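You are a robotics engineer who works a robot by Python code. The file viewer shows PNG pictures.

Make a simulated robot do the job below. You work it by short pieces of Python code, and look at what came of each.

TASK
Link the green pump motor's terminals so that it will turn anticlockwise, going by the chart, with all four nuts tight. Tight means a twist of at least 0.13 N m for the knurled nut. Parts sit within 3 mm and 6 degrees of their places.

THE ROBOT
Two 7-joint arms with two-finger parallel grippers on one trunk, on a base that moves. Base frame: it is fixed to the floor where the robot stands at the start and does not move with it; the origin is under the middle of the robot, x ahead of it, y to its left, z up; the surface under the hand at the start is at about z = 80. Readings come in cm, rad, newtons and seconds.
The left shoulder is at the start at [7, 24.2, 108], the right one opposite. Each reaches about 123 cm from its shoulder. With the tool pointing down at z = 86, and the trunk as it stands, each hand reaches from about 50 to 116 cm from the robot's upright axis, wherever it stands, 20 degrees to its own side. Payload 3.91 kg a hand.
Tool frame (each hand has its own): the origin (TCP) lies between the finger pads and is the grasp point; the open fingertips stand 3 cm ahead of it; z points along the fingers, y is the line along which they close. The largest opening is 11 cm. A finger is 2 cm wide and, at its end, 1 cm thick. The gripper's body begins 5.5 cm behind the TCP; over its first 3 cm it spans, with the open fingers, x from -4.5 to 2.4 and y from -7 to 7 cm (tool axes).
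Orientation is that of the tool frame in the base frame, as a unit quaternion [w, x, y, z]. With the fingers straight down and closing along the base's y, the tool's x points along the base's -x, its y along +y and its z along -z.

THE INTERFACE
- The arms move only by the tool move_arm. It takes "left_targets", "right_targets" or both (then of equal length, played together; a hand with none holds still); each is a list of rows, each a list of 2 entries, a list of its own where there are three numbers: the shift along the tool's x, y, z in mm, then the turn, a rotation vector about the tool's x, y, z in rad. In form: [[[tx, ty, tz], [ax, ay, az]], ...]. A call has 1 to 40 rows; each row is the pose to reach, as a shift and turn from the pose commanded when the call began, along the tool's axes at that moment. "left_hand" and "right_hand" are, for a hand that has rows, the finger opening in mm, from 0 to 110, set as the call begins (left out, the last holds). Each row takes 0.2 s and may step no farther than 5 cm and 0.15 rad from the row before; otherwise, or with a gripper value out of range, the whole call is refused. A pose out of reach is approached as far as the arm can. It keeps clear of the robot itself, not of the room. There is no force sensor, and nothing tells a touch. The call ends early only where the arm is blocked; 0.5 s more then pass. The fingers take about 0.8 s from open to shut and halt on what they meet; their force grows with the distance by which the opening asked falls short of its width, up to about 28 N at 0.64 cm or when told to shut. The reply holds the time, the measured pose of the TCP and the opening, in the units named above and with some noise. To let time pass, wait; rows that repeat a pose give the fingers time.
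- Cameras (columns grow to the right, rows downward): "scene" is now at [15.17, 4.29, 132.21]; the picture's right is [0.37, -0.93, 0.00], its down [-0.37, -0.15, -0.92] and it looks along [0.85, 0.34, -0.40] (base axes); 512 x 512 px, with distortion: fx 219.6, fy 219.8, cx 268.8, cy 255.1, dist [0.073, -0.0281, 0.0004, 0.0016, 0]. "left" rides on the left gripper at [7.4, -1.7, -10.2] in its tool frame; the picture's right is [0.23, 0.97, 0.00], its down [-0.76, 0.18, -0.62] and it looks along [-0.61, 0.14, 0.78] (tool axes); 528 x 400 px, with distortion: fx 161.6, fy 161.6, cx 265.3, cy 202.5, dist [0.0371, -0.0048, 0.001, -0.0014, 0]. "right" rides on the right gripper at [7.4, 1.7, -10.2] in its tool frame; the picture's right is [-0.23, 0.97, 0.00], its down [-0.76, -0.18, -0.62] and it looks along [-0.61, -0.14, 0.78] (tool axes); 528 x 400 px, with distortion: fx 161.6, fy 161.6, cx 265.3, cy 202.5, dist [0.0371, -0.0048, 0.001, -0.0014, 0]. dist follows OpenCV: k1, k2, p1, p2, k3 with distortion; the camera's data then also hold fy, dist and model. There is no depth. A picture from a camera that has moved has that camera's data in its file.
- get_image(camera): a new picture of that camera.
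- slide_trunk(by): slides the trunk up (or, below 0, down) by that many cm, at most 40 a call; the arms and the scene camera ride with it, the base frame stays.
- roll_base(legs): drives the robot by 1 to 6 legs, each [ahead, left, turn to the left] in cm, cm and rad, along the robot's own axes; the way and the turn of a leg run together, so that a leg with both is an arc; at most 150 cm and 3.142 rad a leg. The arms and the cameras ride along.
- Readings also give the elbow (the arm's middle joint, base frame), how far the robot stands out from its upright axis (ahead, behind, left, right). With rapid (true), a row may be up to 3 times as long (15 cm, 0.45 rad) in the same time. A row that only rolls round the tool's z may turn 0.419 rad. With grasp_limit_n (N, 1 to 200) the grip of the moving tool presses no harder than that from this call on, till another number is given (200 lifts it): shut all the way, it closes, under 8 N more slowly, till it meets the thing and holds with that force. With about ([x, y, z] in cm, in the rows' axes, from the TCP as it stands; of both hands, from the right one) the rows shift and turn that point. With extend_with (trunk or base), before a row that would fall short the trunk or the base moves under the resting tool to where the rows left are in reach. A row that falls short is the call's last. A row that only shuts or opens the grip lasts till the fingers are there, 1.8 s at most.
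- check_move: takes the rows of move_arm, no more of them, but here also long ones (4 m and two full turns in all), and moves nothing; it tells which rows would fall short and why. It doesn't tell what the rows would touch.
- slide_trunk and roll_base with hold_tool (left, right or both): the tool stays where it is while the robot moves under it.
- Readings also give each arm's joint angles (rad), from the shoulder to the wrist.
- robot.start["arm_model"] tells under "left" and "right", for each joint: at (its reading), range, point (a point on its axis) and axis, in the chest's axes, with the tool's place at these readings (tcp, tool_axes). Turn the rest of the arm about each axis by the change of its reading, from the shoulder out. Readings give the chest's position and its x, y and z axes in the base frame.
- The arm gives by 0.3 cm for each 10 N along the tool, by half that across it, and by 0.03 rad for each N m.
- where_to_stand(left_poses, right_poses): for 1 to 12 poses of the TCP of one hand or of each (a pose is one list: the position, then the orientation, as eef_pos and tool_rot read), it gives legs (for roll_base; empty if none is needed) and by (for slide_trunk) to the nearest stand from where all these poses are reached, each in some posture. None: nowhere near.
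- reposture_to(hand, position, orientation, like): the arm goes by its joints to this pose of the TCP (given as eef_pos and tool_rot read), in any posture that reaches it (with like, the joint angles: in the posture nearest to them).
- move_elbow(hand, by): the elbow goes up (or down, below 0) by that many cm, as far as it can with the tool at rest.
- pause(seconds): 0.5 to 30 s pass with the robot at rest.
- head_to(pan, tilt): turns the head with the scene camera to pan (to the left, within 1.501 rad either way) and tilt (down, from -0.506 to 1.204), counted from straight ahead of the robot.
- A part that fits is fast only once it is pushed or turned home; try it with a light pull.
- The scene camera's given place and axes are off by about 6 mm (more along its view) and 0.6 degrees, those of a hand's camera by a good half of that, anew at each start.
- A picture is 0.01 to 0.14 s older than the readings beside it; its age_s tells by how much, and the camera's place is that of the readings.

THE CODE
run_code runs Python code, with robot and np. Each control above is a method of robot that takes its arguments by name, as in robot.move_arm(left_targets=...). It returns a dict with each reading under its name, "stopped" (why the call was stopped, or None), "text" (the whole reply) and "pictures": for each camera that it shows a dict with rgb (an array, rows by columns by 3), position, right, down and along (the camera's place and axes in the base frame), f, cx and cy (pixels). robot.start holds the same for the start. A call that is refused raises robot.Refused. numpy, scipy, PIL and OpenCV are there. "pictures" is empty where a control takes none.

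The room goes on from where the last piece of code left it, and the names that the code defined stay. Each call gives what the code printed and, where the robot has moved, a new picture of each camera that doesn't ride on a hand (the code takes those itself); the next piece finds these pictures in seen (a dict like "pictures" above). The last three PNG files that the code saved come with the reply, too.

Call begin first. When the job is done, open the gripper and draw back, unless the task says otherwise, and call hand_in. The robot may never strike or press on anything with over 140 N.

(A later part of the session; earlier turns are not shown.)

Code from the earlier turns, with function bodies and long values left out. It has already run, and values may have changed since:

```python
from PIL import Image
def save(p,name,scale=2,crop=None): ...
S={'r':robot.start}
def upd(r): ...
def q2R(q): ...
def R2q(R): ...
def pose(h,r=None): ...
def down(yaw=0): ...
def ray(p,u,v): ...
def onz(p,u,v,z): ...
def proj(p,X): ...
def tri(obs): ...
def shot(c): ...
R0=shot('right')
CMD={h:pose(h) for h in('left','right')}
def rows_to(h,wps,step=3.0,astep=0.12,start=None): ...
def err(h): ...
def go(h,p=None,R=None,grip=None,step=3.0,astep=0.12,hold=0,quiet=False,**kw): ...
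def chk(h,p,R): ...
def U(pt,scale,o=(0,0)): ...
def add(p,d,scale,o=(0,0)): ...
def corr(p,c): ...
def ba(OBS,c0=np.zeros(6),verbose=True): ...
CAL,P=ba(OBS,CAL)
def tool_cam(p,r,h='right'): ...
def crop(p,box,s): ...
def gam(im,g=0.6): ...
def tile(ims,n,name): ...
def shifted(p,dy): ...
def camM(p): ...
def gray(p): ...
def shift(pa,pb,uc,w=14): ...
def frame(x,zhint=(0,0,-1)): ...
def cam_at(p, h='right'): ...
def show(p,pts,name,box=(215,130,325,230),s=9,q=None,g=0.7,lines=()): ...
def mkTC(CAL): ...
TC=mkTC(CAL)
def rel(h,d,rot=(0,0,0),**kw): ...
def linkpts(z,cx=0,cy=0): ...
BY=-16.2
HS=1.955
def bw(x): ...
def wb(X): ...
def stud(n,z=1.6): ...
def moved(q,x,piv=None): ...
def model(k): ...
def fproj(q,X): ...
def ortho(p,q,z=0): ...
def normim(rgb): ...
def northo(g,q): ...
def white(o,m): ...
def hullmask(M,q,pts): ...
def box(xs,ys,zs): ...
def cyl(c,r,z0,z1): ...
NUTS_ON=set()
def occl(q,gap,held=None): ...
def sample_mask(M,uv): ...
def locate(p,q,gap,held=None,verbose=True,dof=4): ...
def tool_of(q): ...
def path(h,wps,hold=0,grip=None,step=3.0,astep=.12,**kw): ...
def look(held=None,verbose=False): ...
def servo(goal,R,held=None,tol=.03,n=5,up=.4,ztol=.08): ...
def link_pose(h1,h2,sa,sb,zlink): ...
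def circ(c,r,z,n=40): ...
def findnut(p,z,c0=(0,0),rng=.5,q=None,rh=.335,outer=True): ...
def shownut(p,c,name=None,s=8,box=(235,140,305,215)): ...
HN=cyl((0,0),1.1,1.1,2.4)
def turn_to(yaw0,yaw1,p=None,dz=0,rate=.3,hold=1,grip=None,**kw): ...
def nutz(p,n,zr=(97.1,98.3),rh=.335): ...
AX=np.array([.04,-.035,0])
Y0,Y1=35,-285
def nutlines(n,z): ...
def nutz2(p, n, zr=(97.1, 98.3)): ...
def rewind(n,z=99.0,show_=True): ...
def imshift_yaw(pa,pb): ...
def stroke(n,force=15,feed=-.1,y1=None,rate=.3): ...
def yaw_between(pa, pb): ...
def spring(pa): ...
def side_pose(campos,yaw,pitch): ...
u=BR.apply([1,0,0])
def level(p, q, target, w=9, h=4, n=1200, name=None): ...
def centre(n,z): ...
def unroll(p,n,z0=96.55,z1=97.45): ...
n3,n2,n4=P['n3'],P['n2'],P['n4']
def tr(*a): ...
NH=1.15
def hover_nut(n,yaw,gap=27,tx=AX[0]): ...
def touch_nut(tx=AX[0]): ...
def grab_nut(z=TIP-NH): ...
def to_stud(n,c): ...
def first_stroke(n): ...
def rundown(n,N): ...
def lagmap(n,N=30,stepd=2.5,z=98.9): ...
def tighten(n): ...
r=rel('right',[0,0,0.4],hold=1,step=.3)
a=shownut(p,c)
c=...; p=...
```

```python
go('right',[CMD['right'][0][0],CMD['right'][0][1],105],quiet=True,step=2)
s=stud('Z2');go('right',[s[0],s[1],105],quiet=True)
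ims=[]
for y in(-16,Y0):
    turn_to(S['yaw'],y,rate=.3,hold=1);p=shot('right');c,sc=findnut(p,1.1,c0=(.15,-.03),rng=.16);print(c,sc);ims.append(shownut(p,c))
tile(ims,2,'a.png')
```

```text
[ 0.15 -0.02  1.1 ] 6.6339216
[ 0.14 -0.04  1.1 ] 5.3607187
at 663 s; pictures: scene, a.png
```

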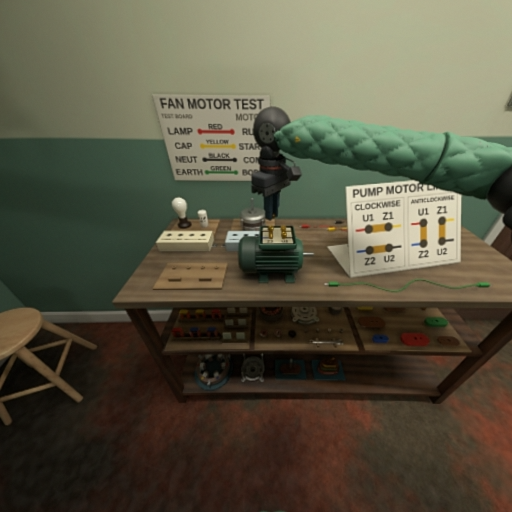

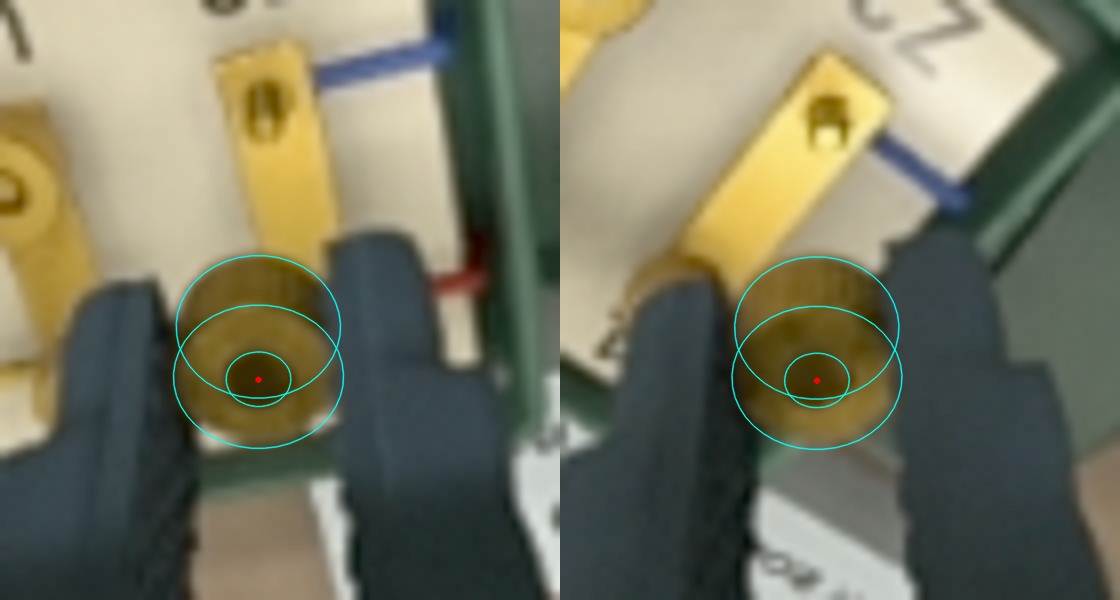

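```python
c=np.array([0.15,-.03,1.1])
p=to_stud('Z2',c);print(S['r']['right_joint angles'],S['r']['right_elbow'])
```

```text
servo err [ 0.071  0.292 -0.913] yaw -0.21
 servo err [-0.016 -0.026  0.04 ] yaw -0.13
 servo err [ 0.042 -0.072  0.076] yaw -0.14
 servo err [ 0.012  0.047 -0.017] yaw -0.16
 servo err [-0.012  0.051 -0.021] yaw -0.18
 servo err [-0.016 -0.044 -0.023] yaw -0.16
99.57 [-0.028  0.059 -0.162] nut bottom 97.54 off -0.0
99.39 [-0.02   0.064 -0.332] nut bottom 97.37 off 0.01
99.21 [-0.007  0.055 -0.503] nut bottom 97.2 off 0.01
99.03 [-0.003  0.02  -0.712] nut bottom 96.99 off -0.01
98.85 [-0.005  0.02  -0.707] nut bottom 96.99 off 0.17
[1.655, 0.506, -1.52, 1.789, -1.485, 1.644, -2.731] [47.53, -5.6, 114.6]
at 673 s; pictures: scene, a.png
```

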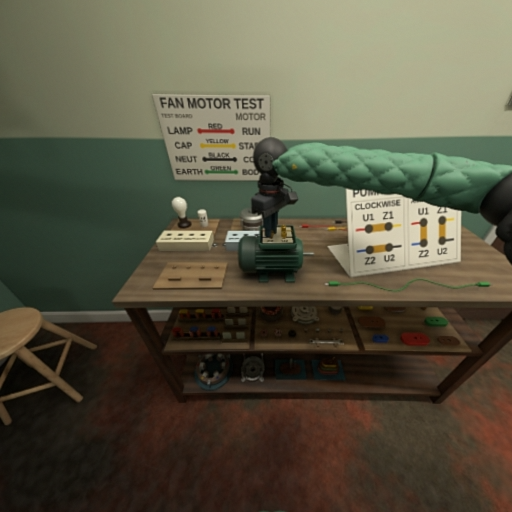

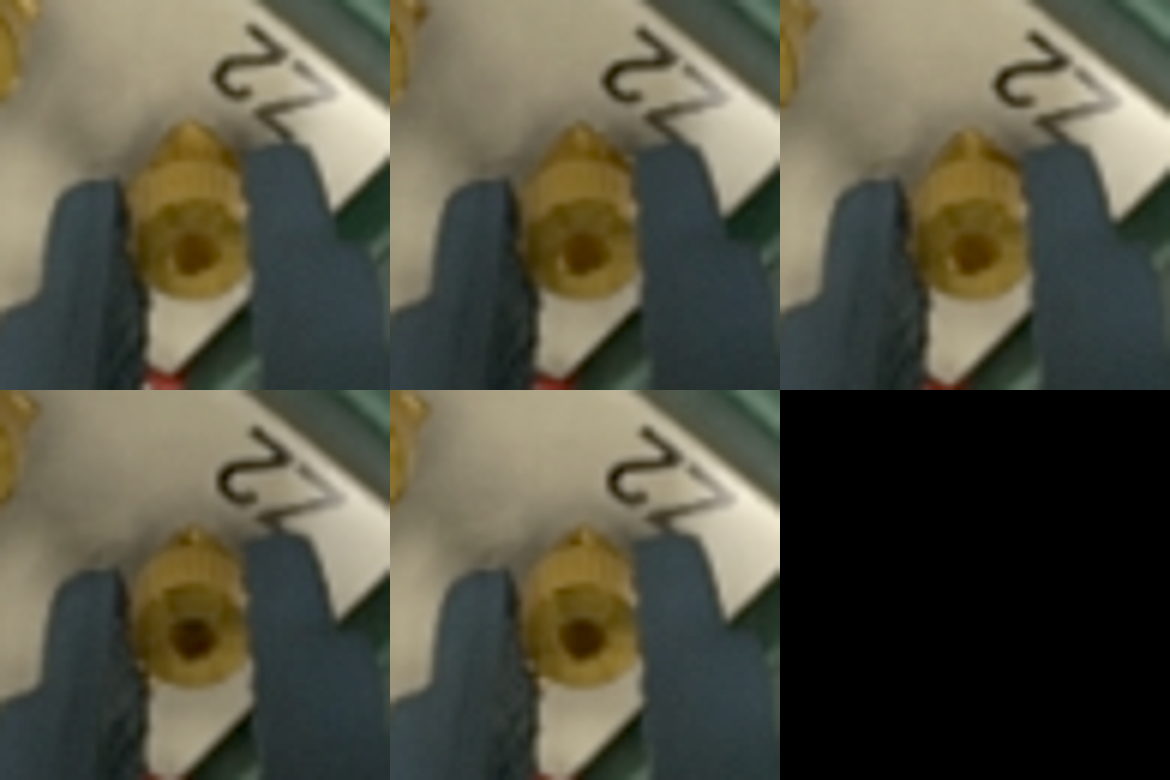

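```python
NUTS_ON.add('Z2');Y1=-280
ok=first_stroke('Z2');print(ok)
if ok: rundown('Z2',6)
```

```text
after stroke z 98.98 off 0.16 gap 1.65 [ 8.897 97.9    0.   ]
pull: moved [-0.001  0.004 -0.   ]
True
 centred [ 0.002  0.045 -0.003] nut top 97.94 97.9 elbow [47.55, -5.74, 114.65] j7 -2.724
 end z 98.84 off 0.11 lag -0.03 gap 1.63 j7 2.754 t 691.9
 centred [ 0.037 -0.021 -0.074] nut top 97.86 97.83 elbow [47.77, -5.63, 114.94] j7 -2.728
 end z 98.96 off 0.14 lag -0.22 gap 1.66 j7 2.751 t 702.6
 centred [ 0.013 -0.031  0.052] nut top 97.76 97.75 elbow [47.58, -5.6, 114.46] j7 -2.728
 end z 98.85 off 0.08 lag -0.21 gap 1.64 j7 2.745 t 714.4
 centred [-0.036  0.002  0.024] nut top 97.66 97.66 elbow [47.53, -5.55, 114.19] j7 -2.73
 end z 98.97 off 0.17 lag -0.12 gap 1.65 j7 2.744 t 726.7
 centred [-0.017  0.032 -0.014] nut top 97.62 97.66 elbow [47.65, -5.56, 114.07] j7 -2.726
 end z 98.83 off 0.09 lag -0.03 gap 1.64 j7 2.745 t 738.5
 centred [-0.    -0.037  0.004] nut top 97.62 97.66 elbow [47.69, -5.71, 114.13] j7 -2.73
 end z 98.75 off 0.03 lag 0.11 gap 1.69 j7 2.742 t 750.4
at 750 s; pictures: scene, a.png
```

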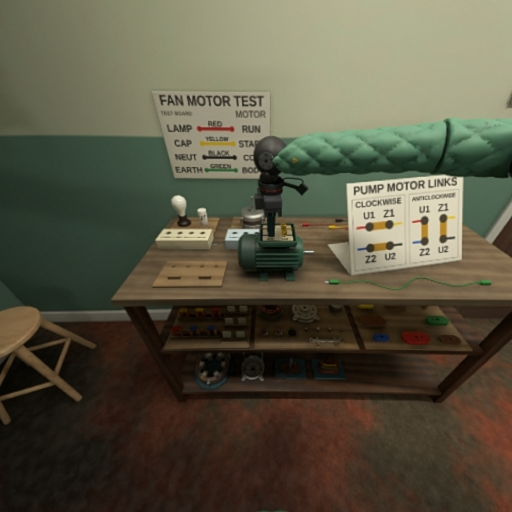

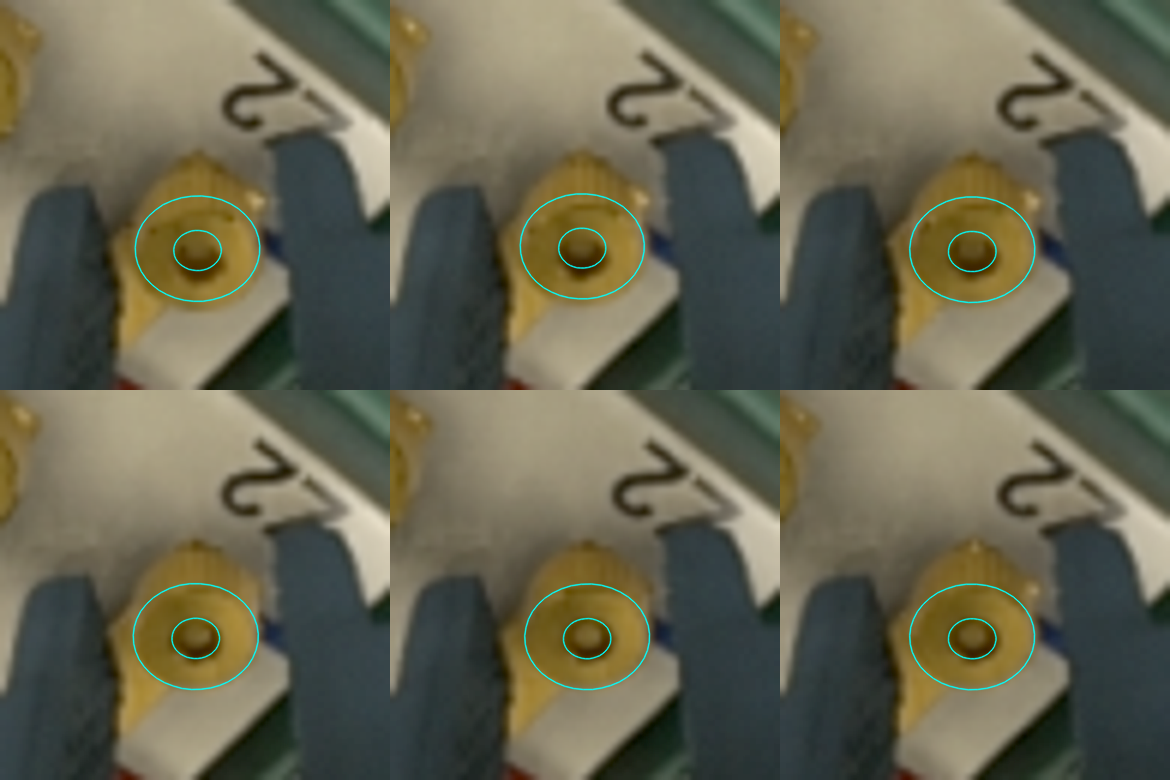

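```python
tighten('Z2')
```

```text
centred [ 0.019 -0.017  0.012] nut top 97.6 97.67 elbow [47.64, -5.75, 113.58] j7 -2.724
loc [0.49, 0.2, 0.47, 0.76, 0.46, 0.63, 0.8, 0.31, 0.48, 0.48, 0.43, 0.1, 0.78, 0.39, 0.46, 0.56, 0.64, 0.33, 0.4, 0.45, 0.51, 0.13, 0.16, 0.1, 0.21, 0.22, 0.23, 0.37]
j7 [0.49, 0.19, 0.51, 0.78, 0.41, 0.62, 0.77, 0.4, 0.61, 0.48, 0.51, 0.21, 0.82, 0.39, 0.49, 0.81, 1.02, 0.71, 0.8, 0.78, 0.88, 0.51, 0.61, 0.58, 0.79, 0.89, 0.98, 1.19]
gap [1.62, 1.62, 1.62, 1.66, 1.67, 1.67, 1.66, 1.66, 1.66, 1.63, 1.63, 1.62, 1.62, 1.59, 1.59, 1.61, 1.61, 1.62, 1.64, 1.64, 1.64, 1.64, 1.63, 1.62, 1.62, 1.61, 1.61, 1.63]
 spring deg 0.663 = N m 0.386 [0.011 0.001 0.052] 105 dj7 0.01
at 781 s; pictures: scene, a.png
```

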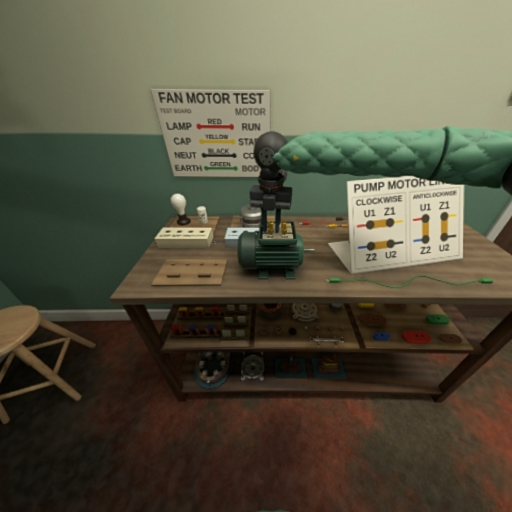

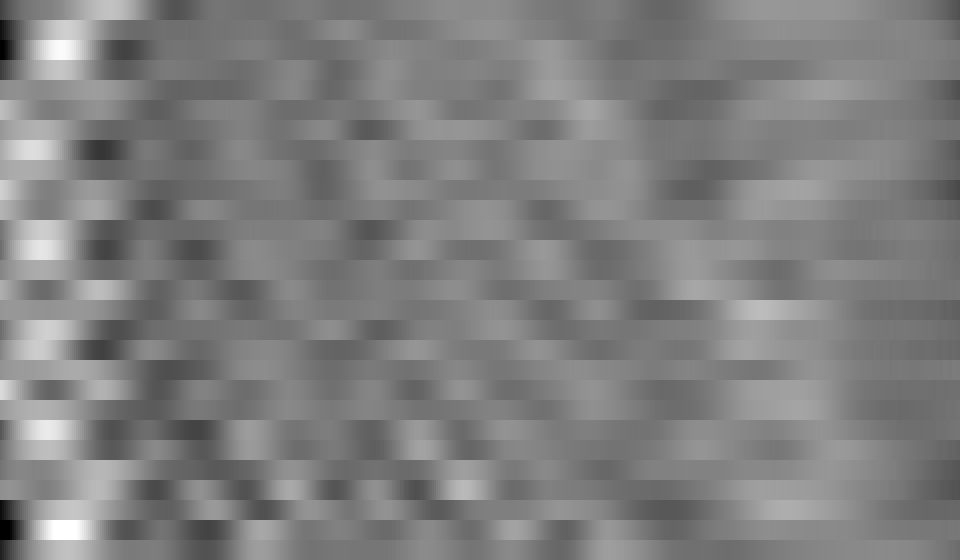

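```python
def recheck(n):
    go('right',CMD['right'][0]+[0,0,3],step=1,quiet=True)
    turn_to(S['yaw'],-150,rate=.4,hold=0)
    s=stud(n);go('right',[s[0],s[1],101.5],quiet=True,step=2,hold=1)
    p,tp,tR=look(None)
    c=CMD['right'][0]+(s-tp);c[2]=100.3;go('right',c,quiet=True,step=1,hold=1)
    p,e=centre(n,98.9);print(n,e)
    go('right',grip=0,hold=5,grasp_limit_n=200,quiet=True)
    L=[];seq=[];j0=S['r']['right_joint angles'][6]
    for k in range(1,36):
        r=turn_to(S['yaw'],S['yaw']-2.5,hold=1)
        pb,tp,tR=look(HN);seq.append(pb)
        L.append((np.degrees((tR*down(S['yaw']).inv()).as_rotvec())[2],2.5*k-np.degrees(r['right_joint angles'][6]-j0)))
        A=np.array(L);m=A[:,0]+A[:,1]
        if k>=16 and m[-1]>np.percentile(m[-14:],75):break
    for i,nm in enumerate(('loc','j7')): print(nm,A[:,i].round(2).tolist())
    spring(pb)
    Kn=np.array([unroll(p,n) for p in seq])
    Image.fromarray(np.clip(128+Kn*12,0,255).astype(np.uint8)).resize((960,len(seq)*20),Image.NEAREST).save(n+'.png')
recheck('U2');recheck('U1')
```

```text
U2 [-0.024  0.019  0.004]
loc [0.18, 0.3, 0.36, 0.55, 0.57, 0.6, 0.76, 0.42, 0.3, 0.34, 0.39, 0.38, 0.33, 0.42, 0.15, 0.36, 0.42]
j7 [0.09, 0.3, 0.28, 0.37, 0.47, 0.56, 0.6, 0.4, 0.38, 0.31, 0.28, 0.21, 0.3, 0.39, 0.2, 0.47, 0.56]
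 spring deg 0.755 = N m 0.44 [ 0.018  0.002 -0.033] 58 dj7 0.012
U1 [0.046 0.034 0.05 ]
loc [0.16, 0.33, 0.44, 0.44, 0.49, 0.56, 0.26, 0.29, 0.32, 0.29, 0.38, 0.24, 0.24, 0.19, 0.15, 0.12, 0.23, 0.52]
j7 [0.09, 0.24, 0.34, 0.55, 0.53, 0.73, 0.43, 0.35, 0.44, 0.31, 0.4, 0.32, 0.3, 0.39, 0.43, 0.29, 0.5, 0.71]
 spring deg 0.605 = N m 0.352 [ 0.013 -0.001  0.049] 97 dj7 0.009
at 821 s; pictures: scene, U2.png, U1.png
```

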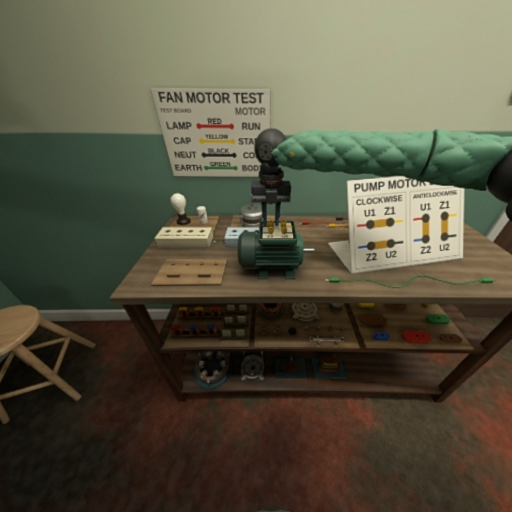

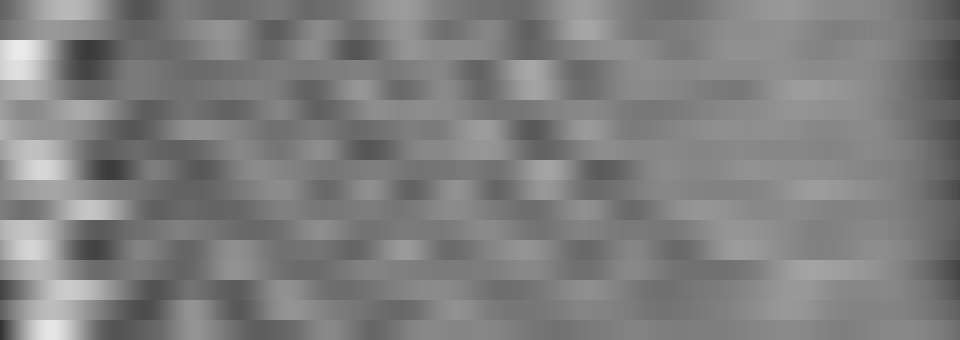

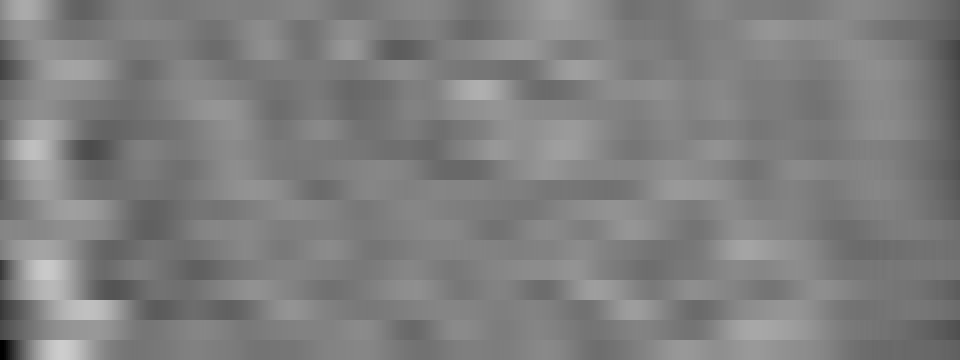

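```python
go('right',CMD['right'][0]+[0,0,6],quiet=True,step=1.5)
turn_to(S['yaw'],BY,rate=.4,grip=100)
go('right',[80,32.5,104],hold=3)
p,tp,tR=look(None,True)
a=Image.fromarray(ortho(p,p['q'],.6)[::-1,::-1]).resize((600,600),Image.BICUBIC)
ch=Image.fromarray(R0['rgb'][::-1,::-1]).crop((528-270,400-210,528-25,400-50)).resize((918,600),Image.LANCZOS)
o=Image.new('RGB',(1518,600));o.paste(a,(0,0));o.paste(ch,(600,0));o.save('top.png')
cp=bw([-HS-9,0,0]);cp[2]=97.2
sp2,sR2=side_pose(cp,BY,18)
go('right',[77,32,108],quiet=True)
r=go('right',sp2+[0,0,7]-3*u,sR2,astep=.1)
r=go('right',sp2+[0,0,2.5],sR2,step=1.5)
r=go('right',sp2,sR2,hold=3,step=.7)
p=shot('right');level(p,corr(p,CAL),bw([-HS,0,1.0]),name='a.png',w=7.5,h=3.5)
```

```text
right t 826.3 pos [ 80.1   32.47 103.95] err [ 0.1  -0.03 -0.05] [-0.097  0.13  -0.125] gap 10.02 j7 -1.908
loc [ 0.014  0.126 -0.177] [-0.153] n 3379 rms 0.041
right t 830.4 pos [ 76.44  31.7  108.05] err [0.003 0.038 0.061] [-0.175  0.021  0.014] gap 10.02 j7 -1.496
right t 831.6 pos [ 79.3   30.82 103.7 ] err [-0.018 -0.005  0.211] [-0.108  0.012 -0.078] gap 10.02 j7 -1.484
right t 833.1 pos [ 79.34  30.79 101.09] err [ 0.022 -0.035  0.101] [-0.108  0.012 -0.078] gap 10.02 j7 -1.463
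at 833 s; pictures: scene, top.png, a.png
```

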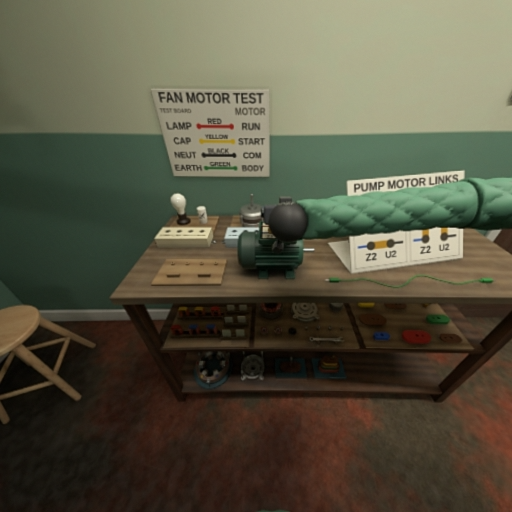

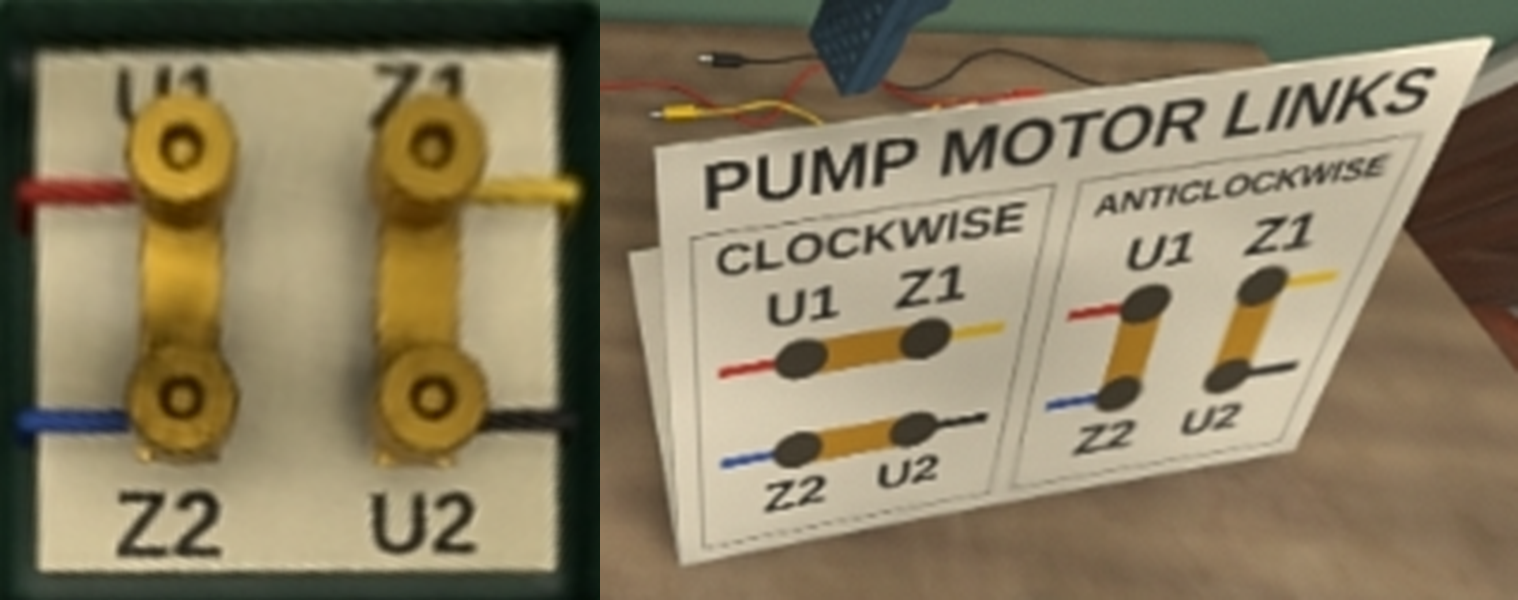

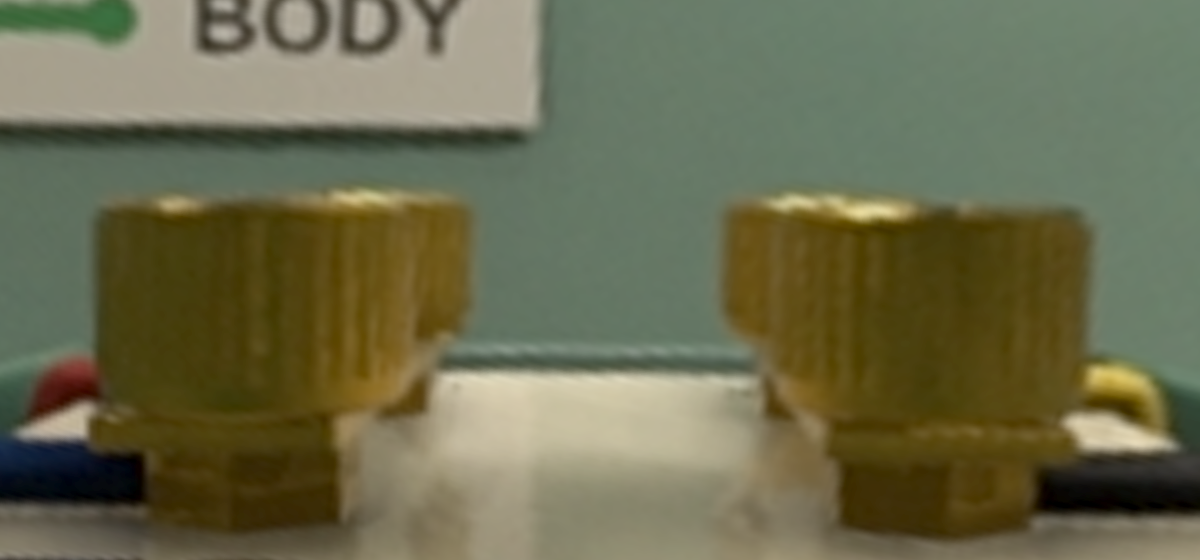

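```python
r=go('right',sp2+[0,0,3],sR2,step=1,quiet=True)
r=go('right',sp2+[0,0,9]-2*u,sR2,step=2,quiet=True)
r=go('right',[74,32,118],down(BY),astep=.1,grip=110,hold=3)
r=upd(robot.pause(seconds=2))
p=shot('right');save(p,'a.png',2)
p=shot('scene');save(p,'b.png',3,(100,150,512,420))
```

```text
right t 838.6 pos [ 74.02  31.84 118.07] err [ 0.02 -0.16  0.07] [0.13  0.097 0.329] gap 11.01 j7 -1.876
at 841 s; pictures: scene, a.png, b.png
```

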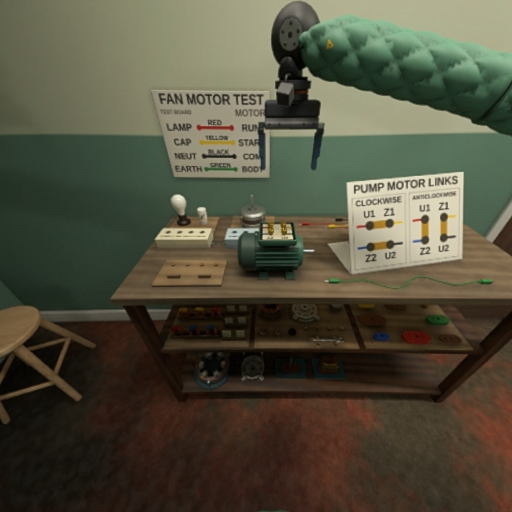

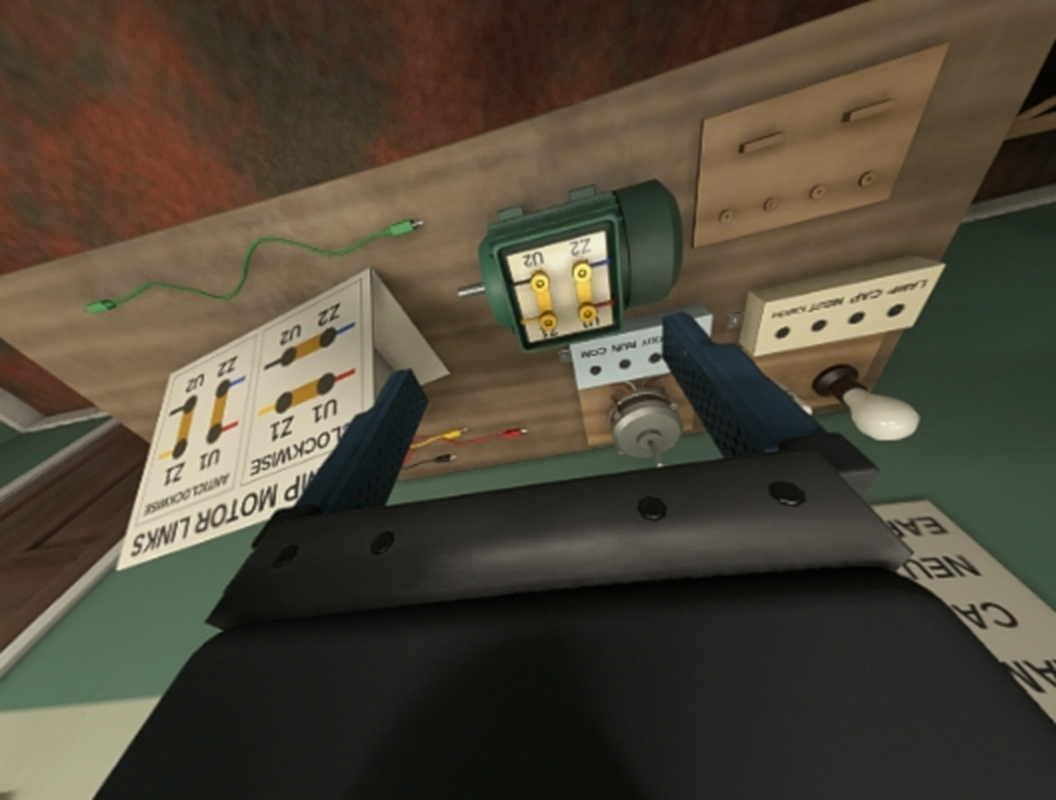

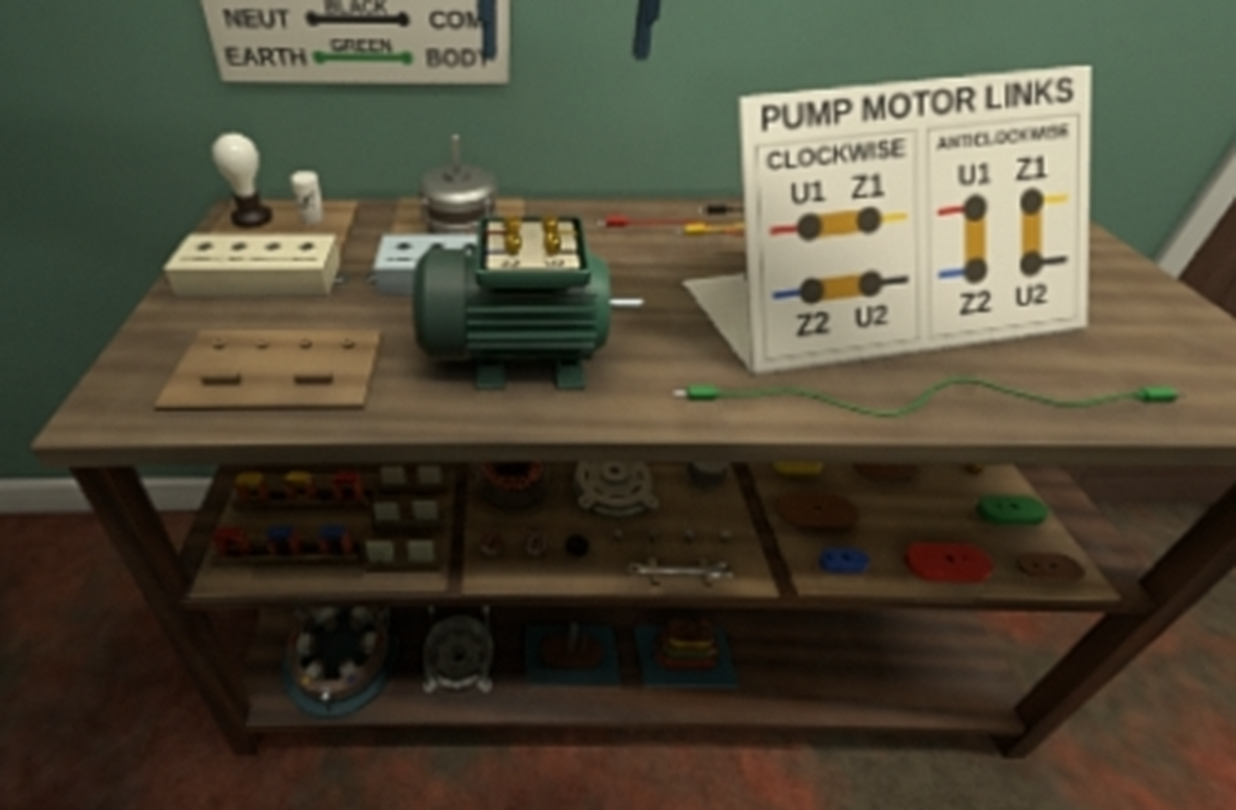

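Request:
hand_in()

```text
Handed in.
```

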